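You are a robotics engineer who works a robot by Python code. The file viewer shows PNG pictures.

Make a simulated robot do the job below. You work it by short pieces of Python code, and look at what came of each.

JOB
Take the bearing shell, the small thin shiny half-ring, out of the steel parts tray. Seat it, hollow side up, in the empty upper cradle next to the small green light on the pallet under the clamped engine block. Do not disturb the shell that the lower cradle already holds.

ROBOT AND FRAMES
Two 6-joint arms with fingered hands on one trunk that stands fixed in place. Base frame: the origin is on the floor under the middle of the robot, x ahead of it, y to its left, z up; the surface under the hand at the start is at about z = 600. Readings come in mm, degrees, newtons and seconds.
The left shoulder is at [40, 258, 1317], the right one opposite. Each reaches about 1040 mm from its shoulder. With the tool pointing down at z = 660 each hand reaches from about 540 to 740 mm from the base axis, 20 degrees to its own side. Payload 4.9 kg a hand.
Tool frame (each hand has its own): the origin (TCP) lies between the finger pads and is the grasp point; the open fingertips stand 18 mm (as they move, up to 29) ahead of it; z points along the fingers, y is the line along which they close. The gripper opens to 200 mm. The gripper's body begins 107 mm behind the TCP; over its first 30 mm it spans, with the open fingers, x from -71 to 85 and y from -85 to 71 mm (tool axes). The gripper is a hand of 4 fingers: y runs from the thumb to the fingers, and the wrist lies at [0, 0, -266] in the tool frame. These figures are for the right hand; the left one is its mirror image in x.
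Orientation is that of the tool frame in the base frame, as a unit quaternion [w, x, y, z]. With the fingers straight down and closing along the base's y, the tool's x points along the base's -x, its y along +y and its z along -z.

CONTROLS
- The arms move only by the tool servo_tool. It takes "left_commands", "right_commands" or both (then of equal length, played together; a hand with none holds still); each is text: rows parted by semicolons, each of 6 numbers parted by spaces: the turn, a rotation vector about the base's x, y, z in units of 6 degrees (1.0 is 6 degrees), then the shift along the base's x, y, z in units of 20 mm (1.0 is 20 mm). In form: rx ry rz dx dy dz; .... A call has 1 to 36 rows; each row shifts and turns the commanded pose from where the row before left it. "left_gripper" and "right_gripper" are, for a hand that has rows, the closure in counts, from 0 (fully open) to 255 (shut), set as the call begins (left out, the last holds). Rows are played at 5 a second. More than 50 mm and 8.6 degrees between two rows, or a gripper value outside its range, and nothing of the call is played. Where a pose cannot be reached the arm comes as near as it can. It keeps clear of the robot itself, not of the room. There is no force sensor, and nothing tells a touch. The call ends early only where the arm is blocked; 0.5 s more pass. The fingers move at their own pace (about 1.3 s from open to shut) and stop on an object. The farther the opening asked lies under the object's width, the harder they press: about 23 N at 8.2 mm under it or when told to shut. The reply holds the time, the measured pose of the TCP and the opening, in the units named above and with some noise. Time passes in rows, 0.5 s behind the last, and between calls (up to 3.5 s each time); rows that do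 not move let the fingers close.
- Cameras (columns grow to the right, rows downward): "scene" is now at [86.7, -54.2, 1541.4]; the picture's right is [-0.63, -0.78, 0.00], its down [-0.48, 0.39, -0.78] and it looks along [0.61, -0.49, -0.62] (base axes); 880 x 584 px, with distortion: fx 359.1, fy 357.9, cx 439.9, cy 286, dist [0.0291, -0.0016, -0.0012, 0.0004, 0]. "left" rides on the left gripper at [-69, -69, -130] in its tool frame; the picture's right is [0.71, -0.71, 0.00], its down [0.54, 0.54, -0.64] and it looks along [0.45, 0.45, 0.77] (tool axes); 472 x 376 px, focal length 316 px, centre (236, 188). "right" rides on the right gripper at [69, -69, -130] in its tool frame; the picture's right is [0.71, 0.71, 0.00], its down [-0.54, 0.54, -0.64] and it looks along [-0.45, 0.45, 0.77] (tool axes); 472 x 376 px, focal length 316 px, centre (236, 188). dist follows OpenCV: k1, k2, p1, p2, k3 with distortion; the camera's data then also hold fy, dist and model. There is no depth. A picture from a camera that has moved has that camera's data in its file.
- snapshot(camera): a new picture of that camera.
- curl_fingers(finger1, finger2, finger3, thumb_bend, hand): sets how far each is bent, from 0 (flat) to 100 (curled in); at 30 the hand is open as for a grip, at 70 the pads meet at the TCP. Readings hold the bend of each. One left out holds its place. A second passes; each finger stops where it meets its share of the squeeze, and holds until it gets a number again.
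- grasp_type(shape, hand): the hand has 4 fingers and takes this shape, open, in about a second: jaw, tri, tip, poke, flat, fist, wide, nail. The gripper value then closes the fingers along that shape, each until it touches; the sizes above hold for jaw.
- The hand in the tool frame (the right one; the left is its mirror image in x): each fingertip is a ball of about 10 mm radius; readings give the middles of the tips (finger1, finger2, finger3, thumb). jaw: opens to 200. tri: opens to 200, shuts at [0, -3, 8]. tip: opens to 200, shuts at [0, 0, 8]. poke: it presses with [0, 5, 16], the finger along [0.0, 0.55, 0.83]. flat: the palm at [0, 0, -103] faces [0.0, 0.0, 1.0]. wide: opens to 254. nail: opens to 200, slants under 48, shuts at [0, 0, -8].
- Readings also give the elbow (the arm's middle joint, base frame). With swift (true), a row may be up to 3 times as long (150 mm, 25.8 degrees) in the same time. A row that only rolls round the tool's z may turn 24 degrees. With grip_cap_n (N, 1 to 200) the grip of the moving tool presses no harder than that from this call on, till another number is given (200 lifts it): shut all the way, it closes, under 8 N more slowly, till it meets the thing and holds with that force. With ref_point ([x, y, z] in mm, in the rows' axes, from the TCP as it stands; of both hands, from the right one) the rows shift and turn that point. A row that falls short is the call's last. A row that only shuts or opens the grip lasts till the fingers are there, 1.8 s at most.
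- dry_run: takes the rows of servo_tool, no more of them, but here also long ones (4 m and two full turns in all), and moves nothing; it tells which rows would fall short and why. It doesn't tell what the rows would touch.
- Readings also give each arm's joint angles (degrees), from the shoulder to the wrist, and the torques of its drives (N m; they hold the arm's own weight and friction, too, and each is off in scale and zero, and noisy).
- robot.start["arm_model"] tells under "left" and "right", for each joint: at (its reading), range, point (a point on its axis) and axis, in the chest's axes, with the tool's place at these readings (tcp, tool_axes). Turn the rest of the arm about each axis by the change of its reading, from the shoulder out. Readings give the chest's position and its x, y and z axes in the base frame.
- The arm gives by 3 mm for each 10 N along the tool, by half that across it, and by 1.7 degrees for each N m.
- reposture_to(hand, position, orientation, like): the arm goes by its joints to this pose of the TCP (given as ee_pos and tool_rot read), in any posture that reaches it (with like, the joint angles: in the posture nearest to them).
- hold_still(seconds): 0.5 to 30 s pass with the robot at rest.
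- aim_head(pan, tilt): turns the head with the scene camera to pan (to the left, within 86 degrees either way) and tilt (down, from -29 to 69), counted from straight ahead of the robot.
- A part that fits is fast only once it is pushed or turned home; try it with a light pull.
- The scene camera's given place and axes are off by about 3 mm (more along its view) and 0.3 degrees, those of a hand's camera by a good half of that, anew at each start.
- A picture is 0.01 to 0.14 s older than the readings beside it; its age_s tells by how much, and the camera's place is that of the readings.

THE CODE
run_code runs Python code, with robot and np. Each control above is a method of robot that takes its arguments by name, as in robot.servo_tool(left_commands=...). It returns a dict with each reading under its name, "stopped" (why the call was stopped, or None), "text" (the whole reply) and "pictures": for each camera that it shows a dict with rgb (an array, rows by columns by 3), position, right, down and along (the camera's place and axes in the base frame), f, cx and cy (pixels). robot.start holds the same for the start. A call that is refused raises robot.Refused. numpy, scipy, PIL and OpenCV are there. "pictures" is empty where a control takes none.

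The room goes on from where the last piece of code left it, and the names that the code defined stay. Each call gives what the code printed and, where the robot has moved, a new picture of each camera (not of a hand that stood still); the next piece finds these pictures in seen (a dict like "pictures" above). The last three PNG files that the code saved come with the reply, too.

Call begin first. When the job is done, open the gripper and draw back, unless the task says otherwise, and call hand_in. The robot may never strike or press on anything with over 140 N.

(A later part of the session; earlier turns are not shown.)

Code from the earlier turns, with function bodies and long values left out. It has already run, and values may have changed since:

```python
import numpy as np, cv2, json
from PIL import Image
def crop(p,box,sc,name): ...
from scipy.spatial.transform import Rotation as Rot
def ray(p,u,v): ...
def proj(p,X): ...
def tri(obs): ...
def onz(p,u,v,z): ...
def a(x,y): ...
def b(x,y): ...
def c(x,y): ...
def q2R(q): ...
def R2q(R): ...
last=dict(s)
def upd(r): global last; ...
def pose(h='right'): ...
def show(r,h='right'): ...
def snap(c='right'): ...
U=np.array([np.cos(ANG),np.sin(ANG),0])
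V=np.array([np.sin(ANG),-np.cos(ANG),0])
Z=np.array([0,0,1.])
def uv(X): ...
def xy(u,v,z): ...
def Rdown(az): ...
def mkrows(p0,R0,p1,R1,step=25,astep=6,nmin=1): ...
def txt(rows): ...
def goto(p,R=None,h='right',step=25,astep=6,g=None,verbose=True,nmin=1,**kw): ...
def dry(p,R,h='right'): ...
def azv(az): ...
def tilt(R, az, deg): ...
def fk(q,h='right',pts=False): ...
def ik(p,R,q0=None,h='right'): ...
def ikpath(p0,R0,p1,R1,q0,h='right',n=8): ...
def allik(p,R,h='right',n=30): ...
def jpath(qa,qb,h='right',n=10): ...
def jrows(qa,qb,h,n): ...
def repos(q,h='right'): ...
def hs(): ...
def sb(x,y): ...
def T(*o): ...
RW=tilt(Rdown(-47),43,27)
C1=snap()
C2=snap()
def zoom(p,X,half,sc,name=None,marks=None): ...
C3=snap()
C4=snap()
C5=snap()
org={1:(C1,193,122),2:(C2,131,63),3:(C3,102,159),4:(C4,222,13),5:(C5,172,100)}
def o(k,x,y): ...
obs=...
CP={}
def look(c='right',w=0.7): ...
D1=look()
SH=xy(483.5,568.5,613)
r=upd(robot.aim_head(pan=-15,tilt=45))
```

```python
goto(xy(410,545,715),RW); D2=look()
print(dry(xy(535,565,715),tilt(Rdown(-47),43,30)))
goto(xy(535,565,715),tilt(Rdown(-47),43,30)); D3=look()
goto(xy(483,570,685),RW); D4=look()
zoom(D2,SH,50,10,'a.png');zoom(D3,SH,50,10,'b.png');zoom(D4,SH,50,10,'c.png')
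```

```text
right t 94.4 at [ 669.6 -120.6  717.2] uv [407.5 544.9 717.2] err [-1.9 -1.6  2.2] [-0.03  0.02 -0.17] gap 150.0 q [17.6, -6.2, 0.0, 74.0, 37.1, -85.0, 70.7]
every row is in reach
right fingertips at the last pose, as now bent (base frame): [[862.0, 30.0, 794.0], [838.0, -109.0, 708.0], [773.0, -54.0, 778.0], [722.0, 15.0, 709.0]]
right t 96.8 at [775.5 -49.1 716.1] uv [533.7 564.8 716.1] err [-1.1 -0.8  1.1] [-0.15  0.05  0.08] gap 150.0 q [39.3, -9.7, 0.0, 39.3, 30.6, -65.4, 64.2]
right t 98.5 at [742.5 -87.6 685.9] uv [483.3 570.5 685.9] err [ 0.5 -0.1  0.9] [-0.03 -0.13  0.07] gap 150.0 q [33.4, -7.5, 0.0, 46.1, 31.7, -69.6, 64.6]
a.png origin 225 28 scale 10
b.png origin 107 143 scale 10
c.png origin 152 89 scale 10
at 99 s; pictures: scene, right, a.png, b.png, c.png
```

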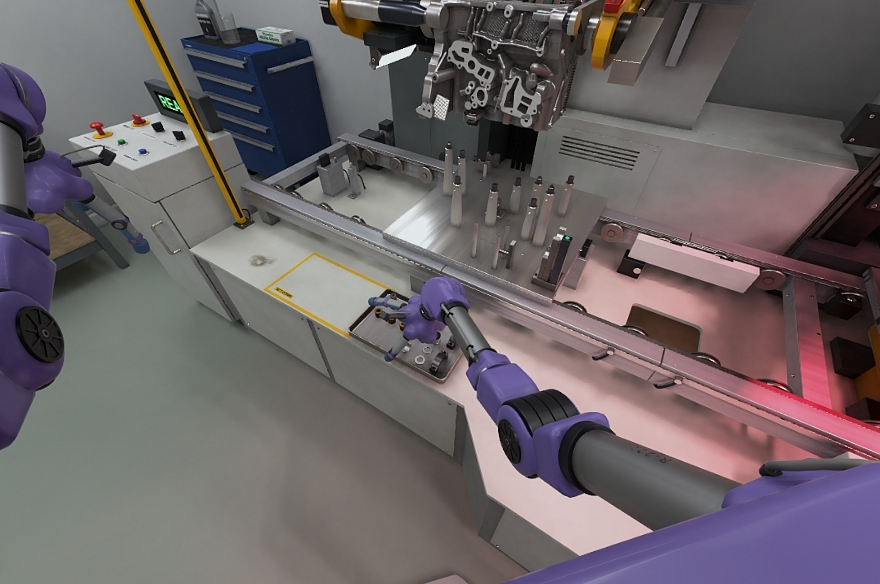

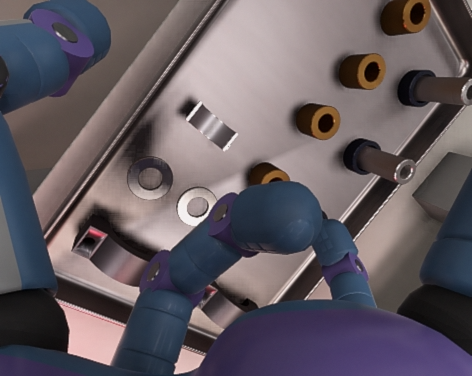

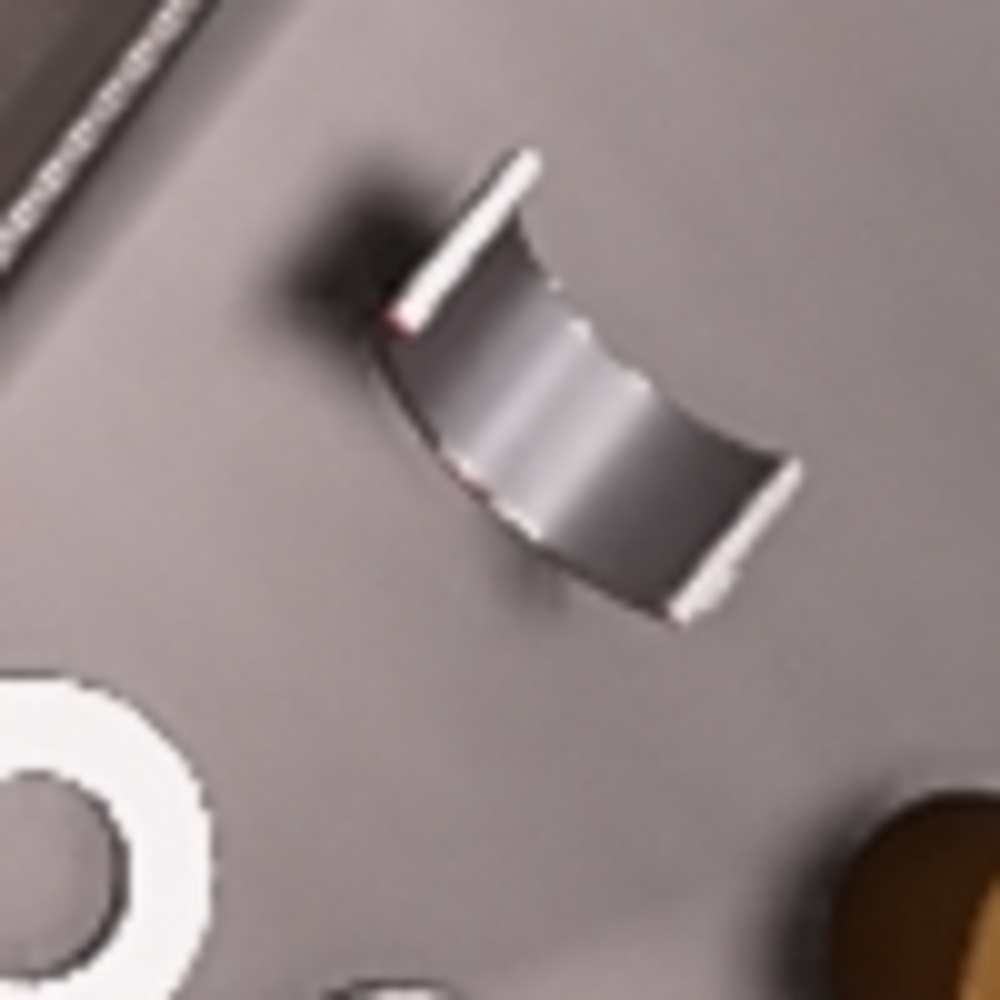

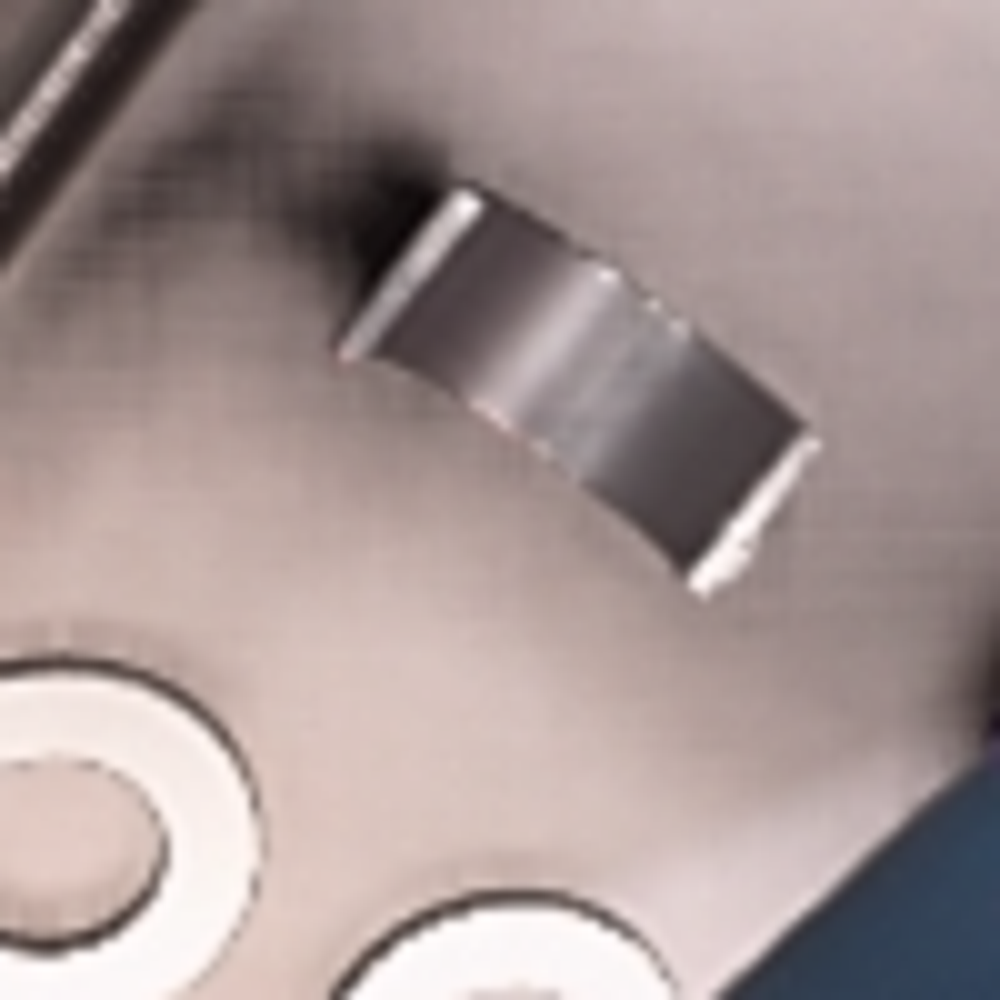

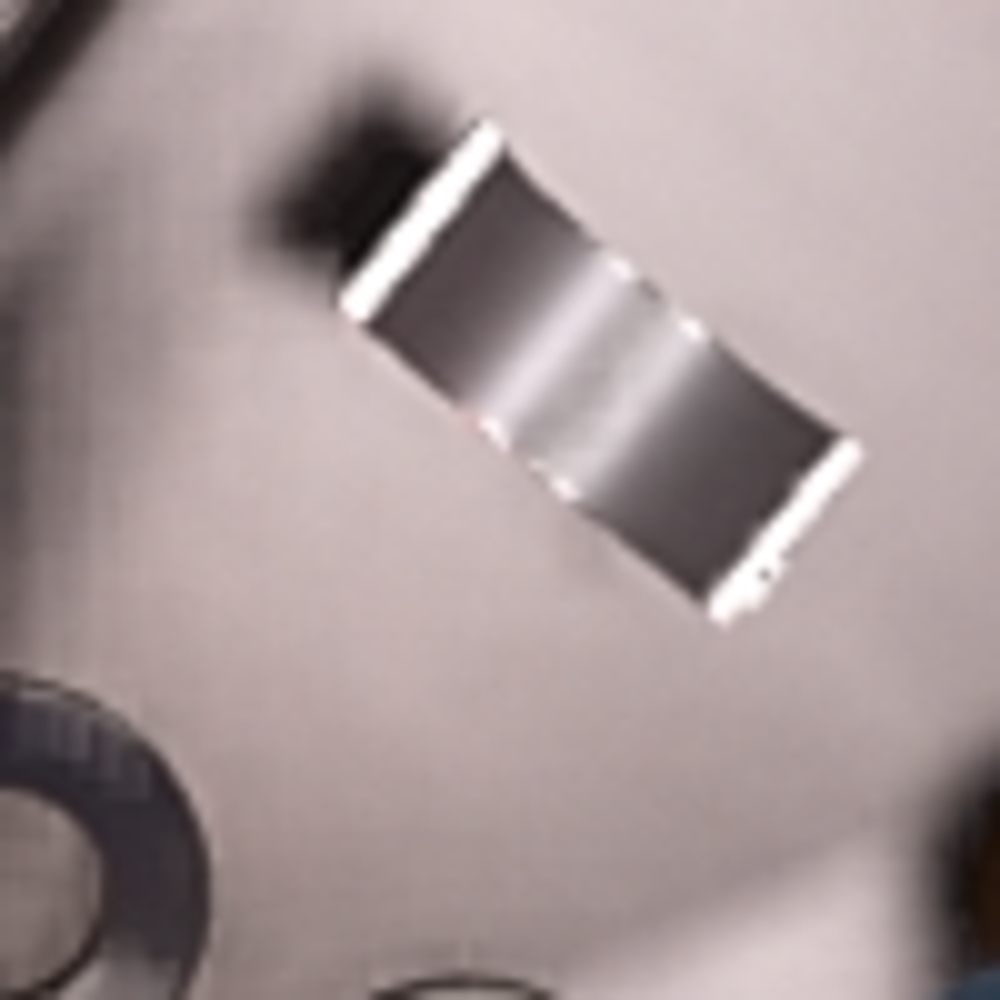

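```python
orgD={1:(D1,150,85),2:(D2,225,28),3:(D3,107,143),4:(D4,152,89)}
def od(k,x,y): p,x0,y0=orgD[k]; return (p,x0+x/10,y0+y/10)
obsD={'N+':{1:(495,193),2:(533,152),3:(470,194),4:(493,126)},'N-':{1:(376,348),2:(400,328),3:(346,357),4:(347,314)},
'F+':{1:(798,455),2:(797,463),3:(813,438),4:(855,445)},'F-':{1:(684,598),2:(677,620),3:(697,592),4:(716,618)}}
SP={}
for k,d in obsD.items():
    X,e=tri([od(i,*v) for i,v in d.items()]); SP[k]=X; print(k,uv(X),e)
# washer / bush centres
ims=[]
for p in [D1,D2,D3,D4]:
    ims.append(zoom(p,[699.1,-118.4,608.2],32,8))
    print(proj(p,[699.1,-118.4,608.2])[0].astype(int)-32)
Image.fromarray(np.vstack([np.hstack(ims[:2]),np.hstack(ims[2:])])).save('a.png')
```

```text
N+ [503.1 550.4 616.6] [0.4, 0.5, 0.4, 0.2]
N- [486.9 551.  614.8] [0.2, 0.7, 0.4, 0.3]
F+ [503.  585.2 615.9] [0.2, 0.1, 0.3, 0.3]
F- [486.9 585.3 615.9] [0.1, 0.3, 0.3, 0.1]
[125 146]
[196  93]
[ 80 207]
[118 158]
at 99 s; pictures: a.png
```

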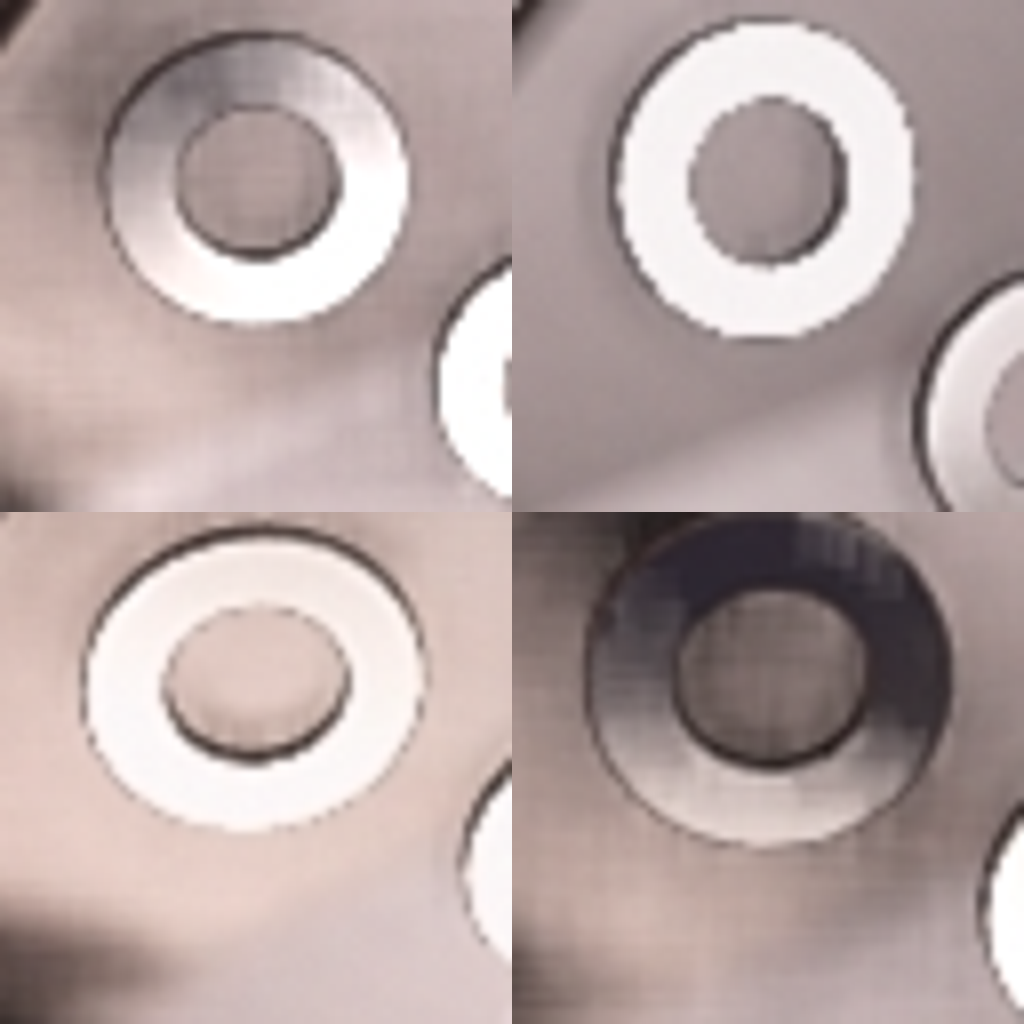

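```python
print('washer',T((D1,125+258/8,146+181/8),(D2,196+256/8,93+181/8),(D3,80+256/8,207+173/8),(D4,118+258/8,158+167/8)))
def ortho(p,z,u0,u1,v0,v1,res=4):
    us=np.arange(u1,u0,-1/res); vs=np.arange(v1,v0,-1/res)
    UU,VV=np.meshgrid(us,vs); X=UU[...,None]*U+VV[...,None]*V+z*Z
    m=proj(p,X.reshape(-1,3)).reshape(UU.shape+(2,)).astype(np.float32)-.5
    im=cv2.remap(p['rgb'],m[...,0],m[...,1],cv2.INTER_CUBIC)
    return im
def grid(im,u0,u1,v0,v1,res,st=10):
    im=im.copy()
    for u in range(int(np.ceil(u0/st)*st),int(u1),st):
        x=int((u1-u)*res); cv2.line(im,(x,0),(x,8),(255,255,0),1); cv2.putText(im,str(u),(x-12,20),0,.35,(255,255,0),1)
    for v in range(int(np.ceil(v0/st)*st),int(v1),st):
        y=int((v1-v)*res); cv2.line(im,(0,y),(8,y),(255,255,0),1); cv2.putText(im,str(v),(10,y+4),0,.35,(255,255,0),1)
    return im
box=(400,560,480,660)
Image.fromarray(np.hstack([grid(ortho(D1,z,*box),*box,4) for z in (600,622)])).save('a.png')
r=upd(robot.curl_fingers(hand='right',finger2=59,thumb_bend=59)); r=upd(robot.hold_still(seconds=3)); show(r)
D5=snap()
def tipsW(p):
    P,R=p['tcp']; return P+R.apply(np.array(p['tips']))
def drawtips(p,name,sc=4,box=(130,70,370,270),rad=10,extra=None):
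    im=np.array(Image.fromarray(p['rgb']).crop(box).resize(((box[2]-box[0])*sc,(box[3]-box[1])*sc),Image.BICUBIC))
    for X in tipsW(p)[[1,3]]:
        d=X-p['position']; d/=np.linalg.norm(d); e1=np.cross(d,[0,0,1]);e1/=np.linalg.norm(e1);e2=np.cross(d,e1)
        a_=np.linspace(0,2*np.pi,40); pts=proj(p,X+rad*(np.outer(np.cos(a_),e1)+np.outer(np.sin(a_),e2)))
        for m in np.vstack([pts,proj(p,X)]): cv2.circle(im,(int((m[0]-box[0])*sc),int((m[1]-box[1])*sc)),1,(0,255,0),-1)
    if extra is not None:
        for m in proj(p,extra): cv2.circle(im,(int((m[0]-box[0])*sc),int((m[1]-box[1])*sc)),2,(255,255,0),-1)
    if name: Image.fromarray(im).save(name)
    return im
drawtips(D5,'b.png',5)
```

```text
washer (array([436.6, 559.2, 603.1]), [0.2, 0.4, 0.3, 0.2])
t 103.4 stopped None pos [742.3, -87.4, 685.7] rot [-0.085, 0.905, 0.358, 0.215] gap 131.4 bend [0.0, 59.0, 100.0, 59.0]
  tips [[139.0, 0.0, -10.2], [-0.7, 38.0, 8.7], [26.0, 0.3, -56.4], [0.0, -37.2, 8.1]]
  q [33.5, -7.5, 0.0, 46.0, 31.6, -69.7, 64.7] elbow [270.8, -207.9, 1025.1] tau [31.84, -5.97, 1.6, 16.65, 0.72, 0.78, -0.04]
at 103 s; pictures: scene, right, a.png, b.png
```

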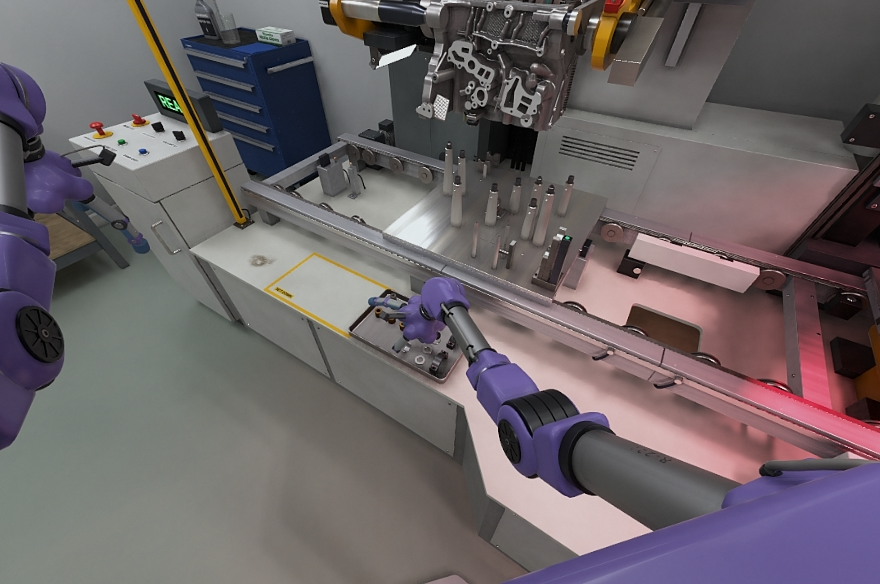

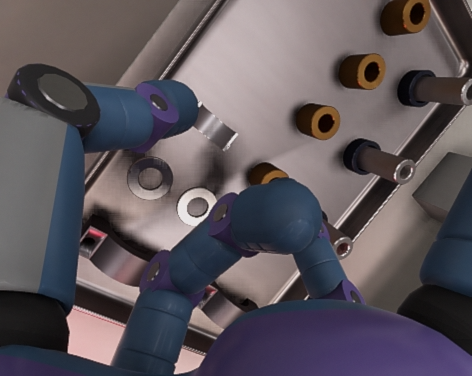

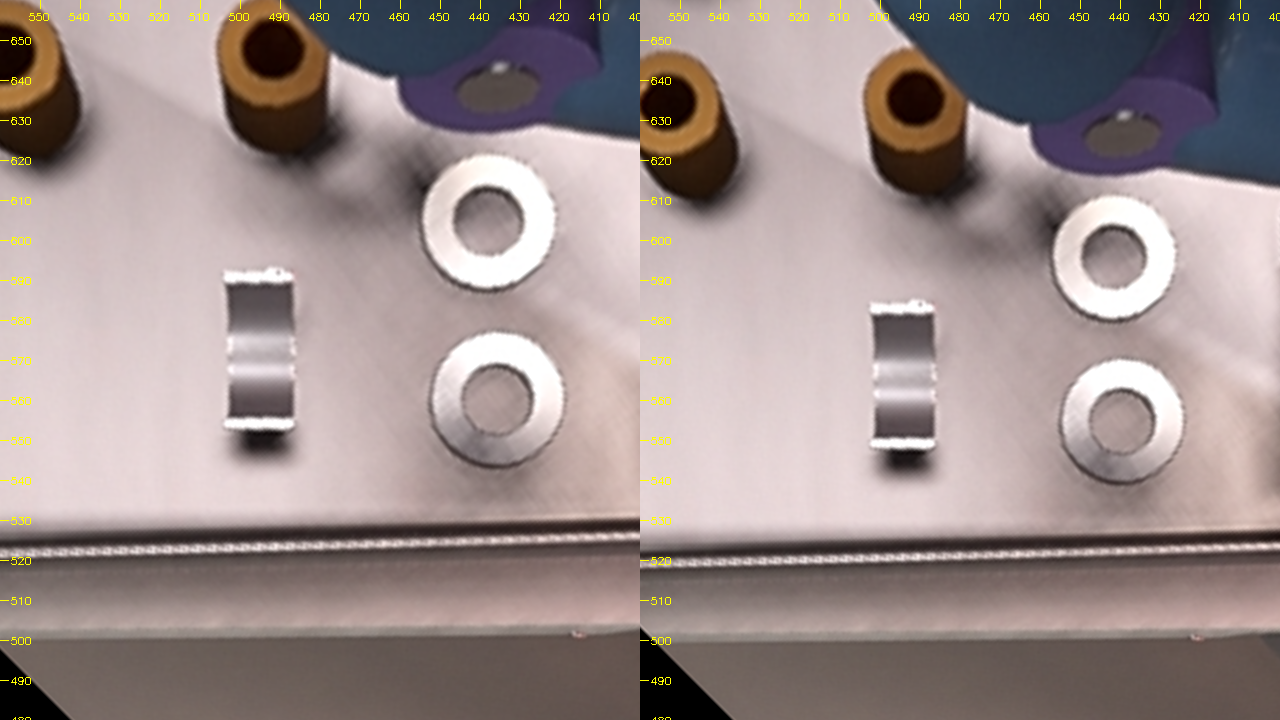

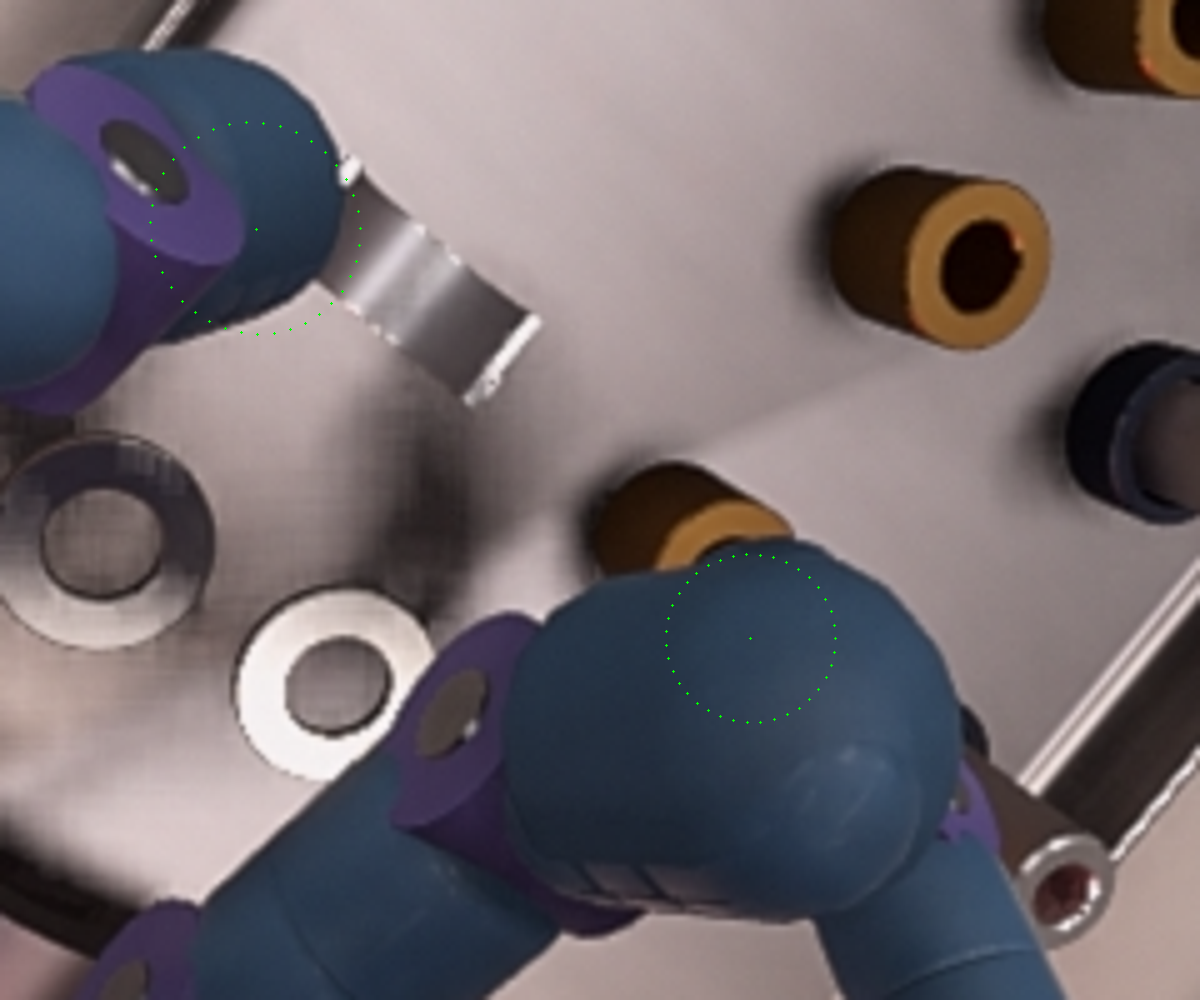

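```python
def arcpts(cu,cv,cz,R,w,a0=-90,a1=90,n=13):
    a_=np.radians(np.linspace(a0,a1,n)); out=[]
    for su in (-1,1):
        out.append(np.array([xy(cu+su*w/2,cv+R*np.sin(t),cz-R*np.cos(t)) for t in a_]))
    return np.vstack(out)
A_=arcpts(495,568,616,17.3,16.4)
im=np.hstack([zoom(p,xy(495,568,610),34,10,marks=[A_]) for p in (D2,D3)]); Image.fromarray(im).save('a.png')
HC=np.array([104,-39,1570.]); res=[]
for P_ in ([470,-40,1400],[450,0,1350],[430,-20,1300],[500,-60,1450]):
    P_=np.array(P_,float); d=(P_-HC)/np.linalg.norm(P_-HC)
    e1=np.cross(Z,d);e1/=np.linalg.norm(e1);e2=np.cross(d,e1)
    for ph in (-60,-30,0,30):
        dn=np.cos(np.radians(ph))*e1+np.sin(np.radians(ph))*e2
        z_=.454*d+.891*dn; x_=.891*d-.454*dn
        R_=Rot.from_matrix(np.stack([x_,np.cross(z_,x_),z_],1))
        q,e=ik(P_,R_,[25,40,0,115,90,-90,90]); print(P_,round(np.linalg.norm(P_-HC)),ph,q,e)
```

```text
[ 470.  -40. 1400.] 404 -60 [ 28.2 118.5   0.  140.4 164.  -50.  152.9] 204.4
[ 470.  -40. 1400.] 404 -30 [ 24.9 109.5   0.  140.9 164.  -37.4 160.7] 128.7
[ 470.  -40. 1400.] 404 0 [ 18.2 101.7   0.  144.  164.  -16.3 157.3] 68.5
[ 470.  -40. 1400.] 404 30 [  8.2  77.3   0.  144.  136.1  -5.6 172. ] 73.1
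[ 450.    0. 1350.] 412 -60 [ 23.6 114.4   0.  143.7 164.  -51.5 152.3] 225.3
[ 450.    0. 1350.] 412 -30 [ 19.5 105.7   0.  144.  164.  -39.2 160.5] 150.8
[ 450.    0. 1350.] 412 0 [ 12.3  96.4   0.  144.  164.  -24.5 159.8] 93.8
[ 450.    0. 1350.] 412 30 [  2.4  71.7   0.  144.  140.3 -15.8 172. ] 95.0
[ 430.  -20. 1300.] 424 -60 [ 18.5 113.8   0.  143.8 164.  -55.  158. ] 202.5
[ 430.  -20. 1300.] 424 -30 [ 14.3 106.7   0.  144.  164.  -41.2 164.8] 124.1
[ 430.  -20. 1300.] 424 0 [  6.7  98.4   0.  144.  164.  -24.9 162.6] 67.7
[ 430.  -20. 1300.] 424 30 [ -4.9  72.5   0.  144.  139.7 -14.7 172. ] 87.1
[ 500.  -60. 1450.] 414 -60 [ 30.3 123.9   0.  137.6 164.  -44.9 147.3] 204.3
[ 500.  -60. 1450.] 414 -30 [ 27.9 112.5   0.  138.2 164.  -33.9 155.8] 132.1
[ 500.  -60. 1450.] 414 0 [ 22.  102.6   0.  141.6 164.  -13.6 152.6] 75.1
[ 500.  -60. 1450.] 414 30 [ 13.   80.5   0.  144.  164.    2.  138.6] 67.1
at 103 s; pictures: a.png
```

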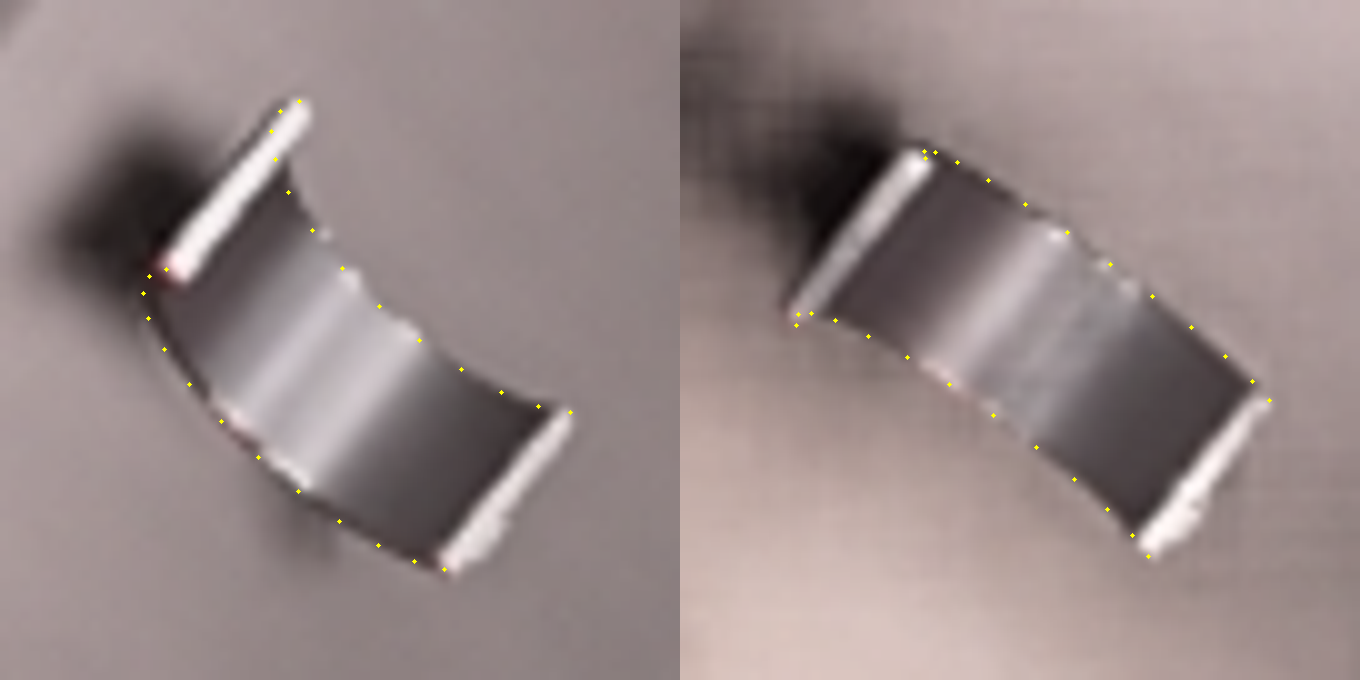

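```python
def snapL():
    r=robot.snapshot(camera='left'); upd(r); p=r['pictures']['left']; p['tcp']=pose('left'); p['tips']=last['left_fingertips']; return p
r=upd(robot.curl_fingers(hand='left',finger1=0,finger2=62,finger3=0,thumb_bend=62)); r=upd(robot.hold_still(seconds=5)); show(r,'left')
L1=snapL()
drawtips(L1,'a.png',4,box=(120,50,440,300))
ims=[np.array(Image.fromarray(p['rgb']).resize((708,564),Image.BICUBIC)) for p in (D1,D2,D3,D4)]
Image.fromarray(np.vstack([np.hstack(ims[:2]),np.hstack(ims[2:])])).save('b.png')
```

```text
t 109.6 stopped None pos [795.8, 521.7, 1112.2] rot [0.05, -0.019, 0.984, 0.167] gap 129.0 bend [2.0, 62.0, 2.0, 62.0]
  tips [[-139.8, 0.5, -10.1], [0.1, 30.2, 8.0], [140.2, 0.0, -9.8], [-0.3, -29.7, 7.5]]
  q [74.5, 14.1, 0.0, 35.9, 122.0, 125.2, -149.0] elbow [398.9, 347.3, 1252.3] tau [31.78, 1.55, 3.32, 13.31, -0.42, -1.04, -0.44]
at 110 s; pictures: scene, left, a.png, b.png
```

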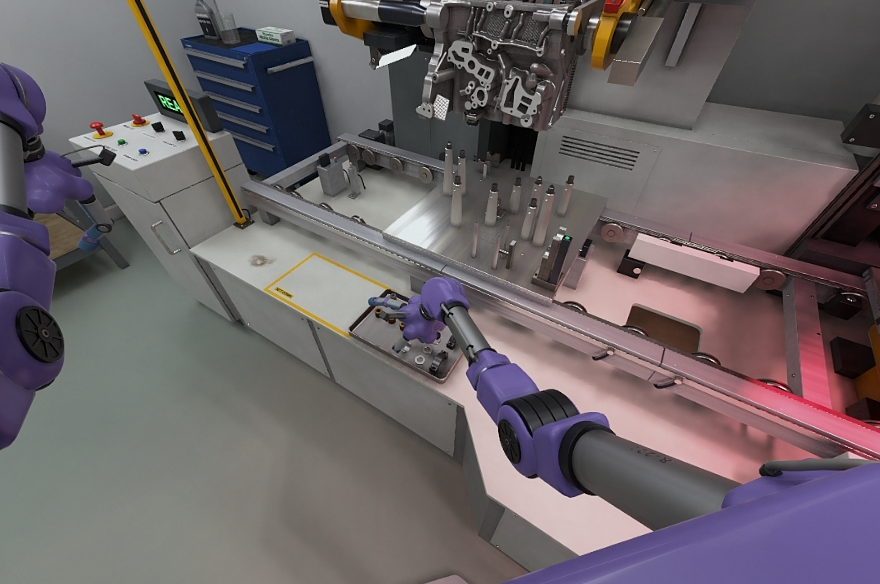

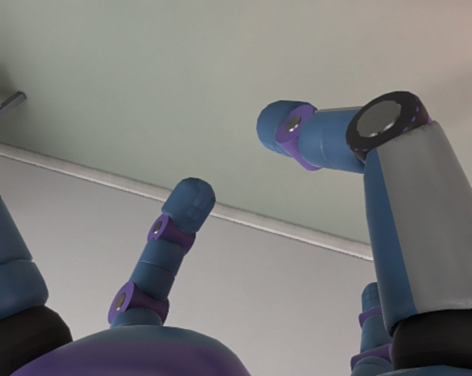

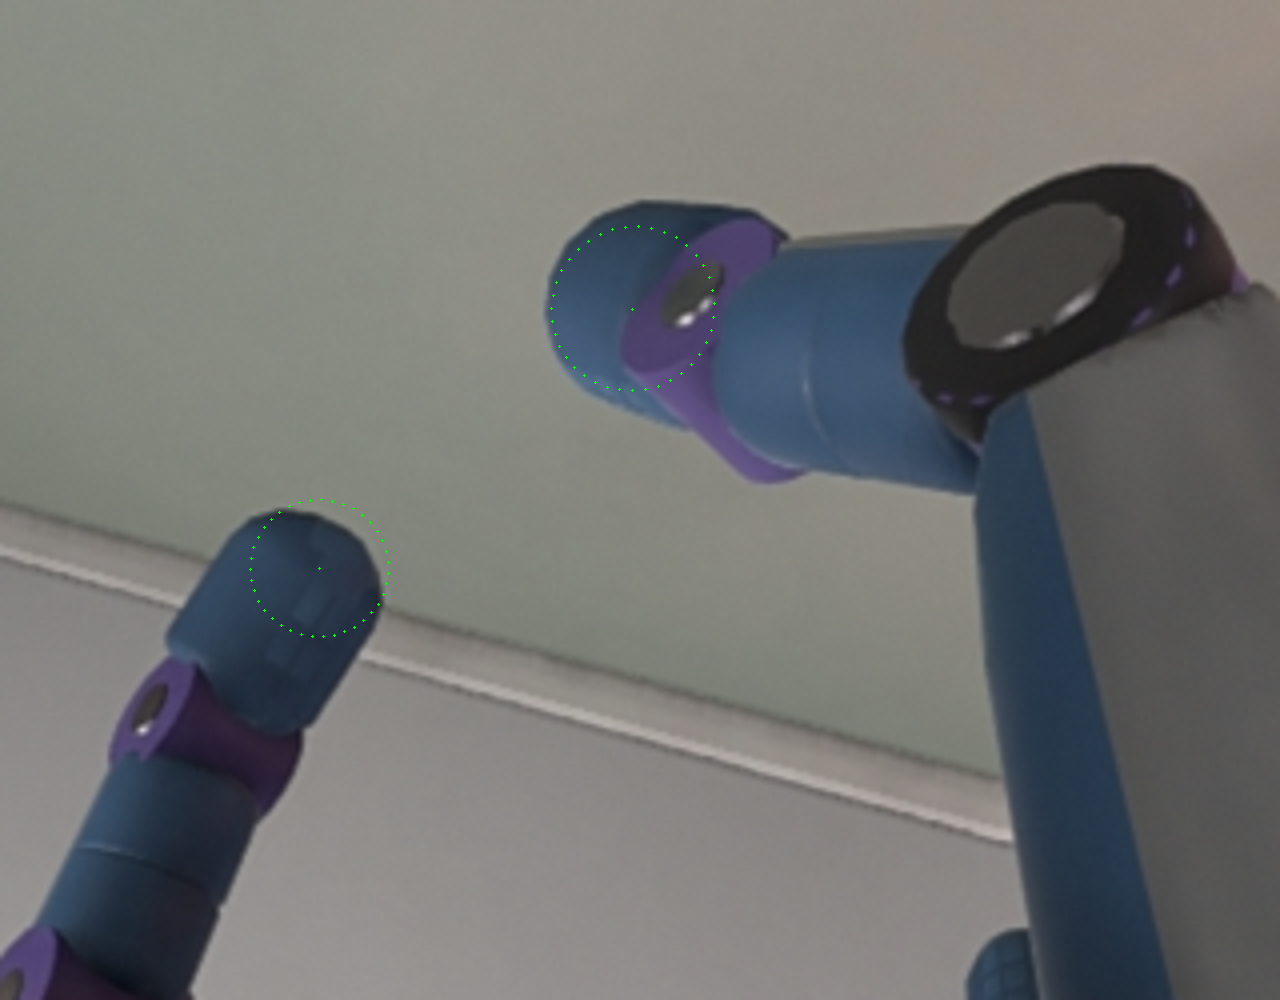

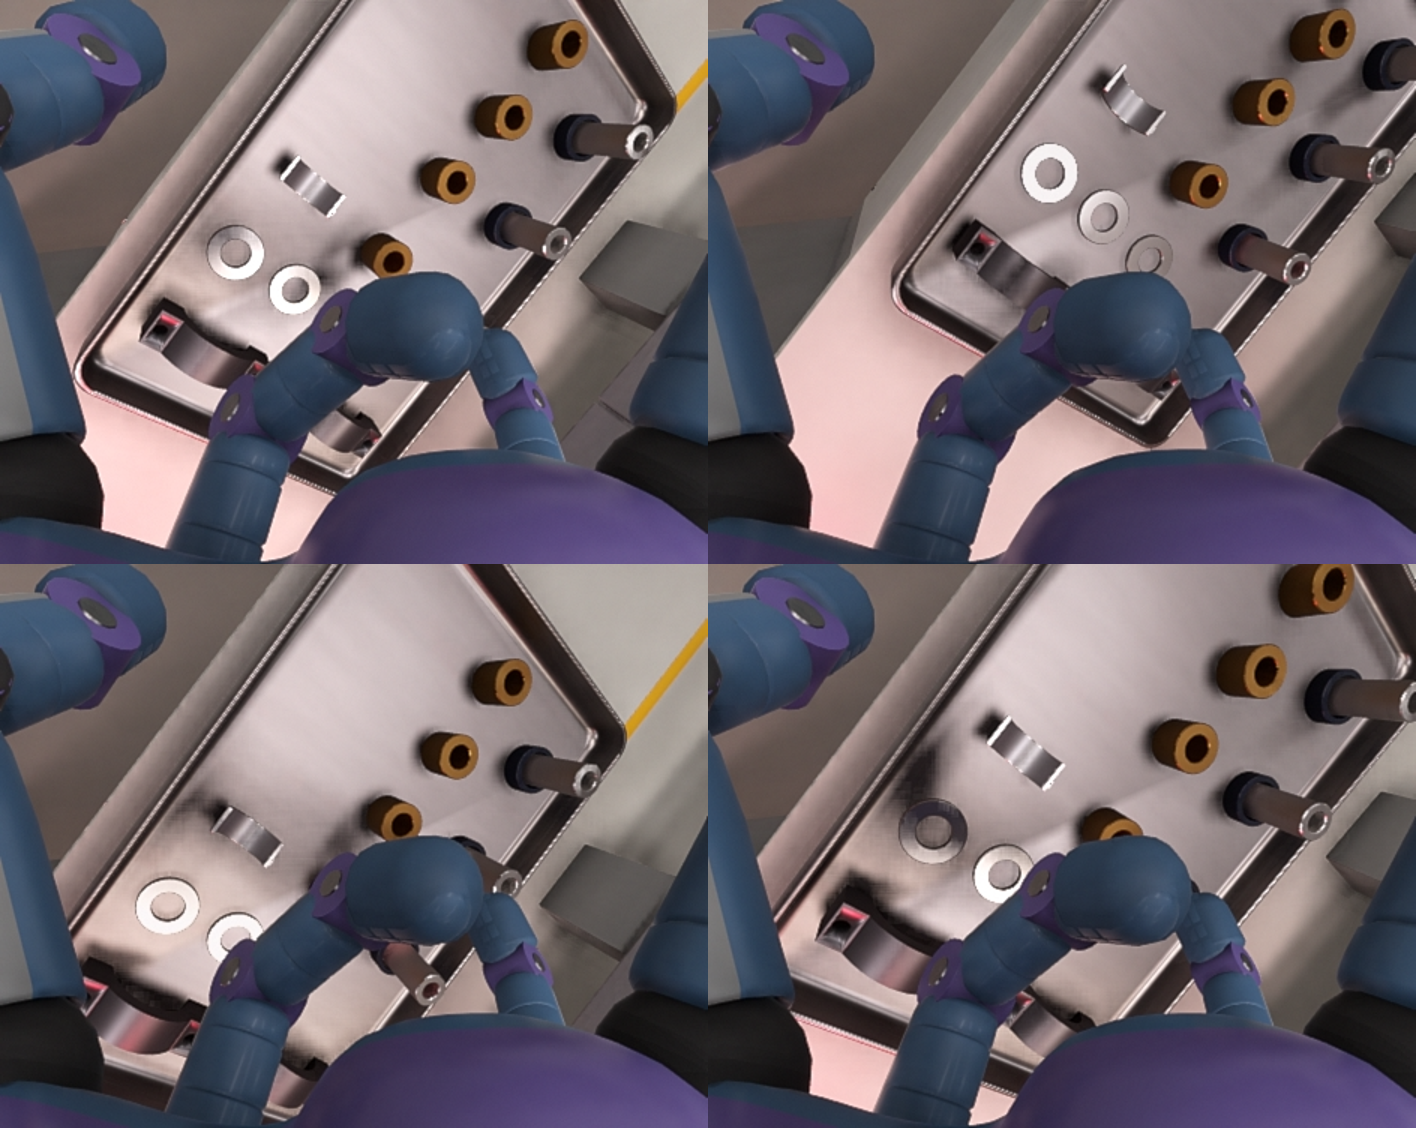

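```python
def toolpt(p,u,v,x):
    P,R=p['tcp']; o_,d=ray(p,u,v); o_=R.inv().apply(o_-P); d=R.inv().apply(d); return (o_+d*(x-o_[0])/d[0]).round(1)
for x in (12,14,16):
    print(x,'L thumb pin',toolpt(L1,120+693/4,50+295/4,-x),'f2 pin',toolpt(L1,120+150/4,50+708/4,-x),'R thumb pin',toolpt(D5,130+145/5,70+160/5,x))
print('bush',T((D1,394/1.5,260/1.5),(D2,(1209-708)/1.5,186/1.5)))
print('bush2',T((D1,456/1.5,182/1.5),(D2,(1276-708)/1.5,102/1.5),(D3,402/1.5,(823-564)/1.5),(D4,(1194-708)/1.5,(748-564)/1.5)))
print('tray corner',T((D1,79/1.5,375/1.5),(D2,(895-708)/1.5,295/1.5)))
print('cap bolt hole',T((D1,160/1.5,333/1.5),(D2,(977-708)/1.5,250/1.5),(D4,(840-708)/1.5,(927-564)/1.5)))
box=(330,430,500,640)
Image.fromarray(np.hstack([grid(ortho(p,620,*box),*box,4) for p in (D1,D2,D4)])).save('a.png')
```

```text
12 L thumb pin [-12.  -43.4 -21.9] f2 pin [-12.   47.5 -16.2] R thumb pin [ 12.  -53.  -18.9]
14 L thumb pin [-14.  -44.3 -25.7] f2 pin [-14.   43.4 -20.2] R thumb pin [ 14.  -53.6 -22.8]
16 L thumb pin [-16.  -45.2 -29.5] f2 pin [-16.   39.4 -24.2] R thumb pin [ 16.  -54.1 -26.7]
bush (array([492.4, 636.3, 619.2]), [0.3, 0.3])
bush2 (array([554.2, 635.1, 619. ]), [0.3, 0.6, 0.4, 0.3])
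tray corner (array([336.2, 529.2, 621.8]), [0.2, 0.2])
cap bolt hole (array([379.6, 548.4, 622.3]), [0.8, 0.1, 0.7])
at 110 s; pictures: a.png
```

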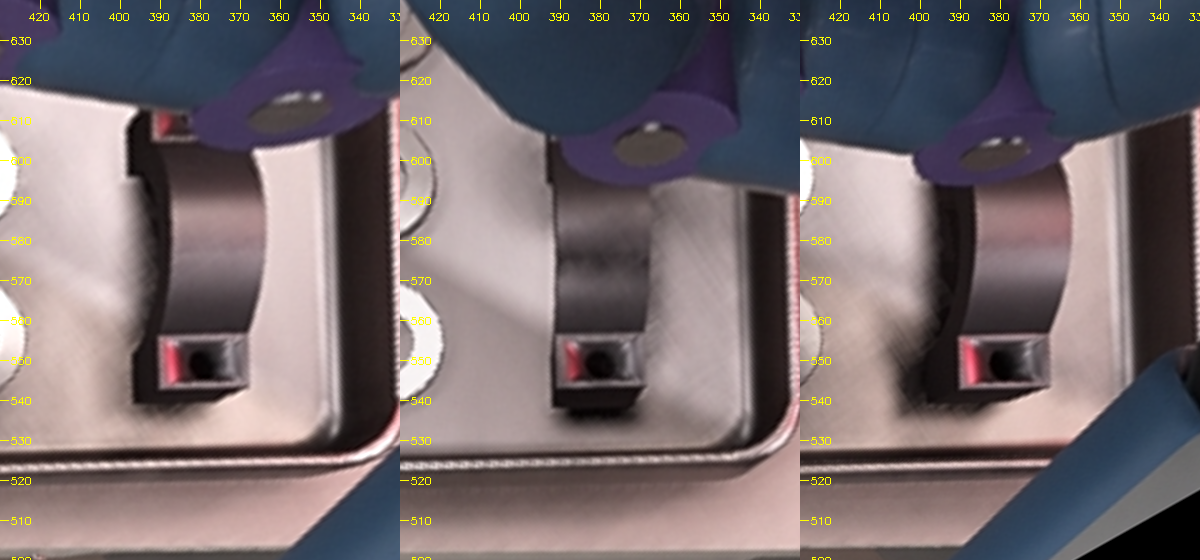

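```python
CAL=[]
def rollz(R,deg): return R*Rot.from_rotvec([0,0,np.radians(deg)])
goto(xy(490,545,790),RW)
plan=[(xy(520,550,790),RW),(xy(500,540,790),rollz(RW,-50)),(xy(480,530,800),rollz(RW,-100)),(xy(500,540,790),rollz(tilt(Rdown(-47),10,38),-40)),
      (xy(500,540,790),rollz(tilt(Rdown(-47),43,45),20)),(xy(500,540,790),rollz(tilt(Rdown(-47),30,15),30)),(xy(520,540,790),rollz(RW,80)),(xy(520,550,790),RW)]
r=upd(robot.curl_fingers(hand='right',finger2=40,thumb_bend=40))
for P_,R_ in plan:
    tx=dry(P_,R_)
    if 'short' in tx: print('skip',tx); continue
    goto(P_,R_); CAL.append(look(w=1.0))
ims=[p['rgb'] for p in CAL]
while len(ims)<9: ims.append(ims[0]*0)
Image.fromarray(np.vstack([np.hstack(ims[i:i+3]) for i in (0,3,6)])).save('a.png')
for p in CAL+[D1,D2,D3,D4]:
    P,R=p['tcp']; print(R.inv().apply(p['position']-P).round(2),R.inv().apply(p['along']).round(4))
```

```text
right t 111.0 at [729.6 -64.4 790. ] uv [489.7 544.7 790. ] err [-0.5  0.   0. ] [-0.25  0.05  0.13] gap 131.4 q [28.9, -11.5, 0.0, 67.3, 33.4, -90.2, 76.8]
right t 113.2 at [754.7 -47.3 790.5] uv [519.7 549.3 790.5] err [-0.7  0.3  0.5] [-0.19  0.2   0.16] gap 150.1 q [34.1, -12.3, 0.0, 59.2, 31.4, -86.2, 76.2]
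right t 116.5 at [734.4 -54.9 790.5] uv [499.7 541.  790.5] err [ 0.4 -1.   0.5] [-0.14  0.04  0.4 ] gap 150.1 q [29.7, -12.3, 0.0, 65.9, 32.4, -89.2, 26.5]
skip right hand would fall short: row 4, 5, 6, 7 (row 4: the arm would meet the robot's body; short by 3.0 mm and 6.0 degrees; no clear posture reaches the last pose from here; it does with the tool turned by [-3.0, 14.0, 4.0] degrees about the base axes)
right fingertips at the last pose, as now bent (base frame): [[599.0, 22.0, 798.0], [760.0, 3.0, 831.0], [673.0, -63.0, 849.0], [671.0, -120.0, 755.0]]
skip right hand would fall short: row 1, 2, 3 (row 1: the arm would meet the robot's body; short by 0.0 mm and 6.0 degrees; no clear posture reaches the last pose from here; it does with the tool turned by [18.0, 17.0, 16.0] degrees about the base axes)
right fingertips at the last pose, as now bent (base frame): [[737.0, 82.0, 824.0], [806.0, -67.0, 834.0], [701.0, -35.0, 840.0], [672.0, -40.0, 734.0]]
right t 120.3 at [735.3 -54.4 790.4] uv [500.7 541.3 790.4] err [ 1.3 -0.5  0.4] [-0.04 -0.13  0.18] gap 150.1 q [20.2, -8.4, 0.0, 73.6, 43.8, -71.5, 81.6]
skip right hand would fall short: row 2, 3, 4 (row 2: the arm would meet the robot's body; short by 0.0 mm and 7.0 degrees; no clear posture reaches the last pose from here; it does with the tool turned by [14.0, 3.0, 4.0] degrees about the base axes)
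right fingertips at the last pose, as now bent (base frame): [[864.0, -27.0, 835.0], [756.0, -136.0, 776.0], [746.0, -57.0, 852.0], [716.0, 29.0, 789.0]]
skip right hand would fall short: row 3, 4, 5, 6, 7, 8 (row 3: the arm would meet the robot's body; short by 2.0 mm and 8.0 degrees; another posture of the arm reaches the last pose)
right fingertips at the last pose, as now bent (base frame): [[855.0, -130.0, 810.0], [707.0, -100.0, 745.0], [750.0, -75.0, 843.0], [796.0, 23.0, 821.0]]
right t 122.7 at [754.5 -48.  791.5] uv [519.1 549.7 791.5] err [-0.9 -0.4  1.5] [ 0.08 -0.05 -0.05] gap 150.1 q [34.1, -12.2, 0.0, 59.3, 31.6, -85.9, 76.1]
[  68.36  -69.53 -130.79] [-0.4538  0.454   0.7667]
[  68.16  -70.03 -130.92] [-0.455   0.4548  0.7655]
[  67.65  -69.52 -131.7 ] [-0.4523  0.4548  0.7672]
[  69.    -68.42 -130.56] [-0.4561  0.4556  0.7645]
[  69.35  -70.1  -130.56] [-0.4575  0.4548  0.764 ]
[  67.01  -68.64 -129.96] [-0.457   0.4538  0.765 ]
[  69.52  -70.17 -129.76] [-0.4546  0.4545  0.766 ]
[  69.34  -69.05 -131.47] [-0.4551  0.4543  0.7659]
at 124 s; pictures: scene, right, a.png
```

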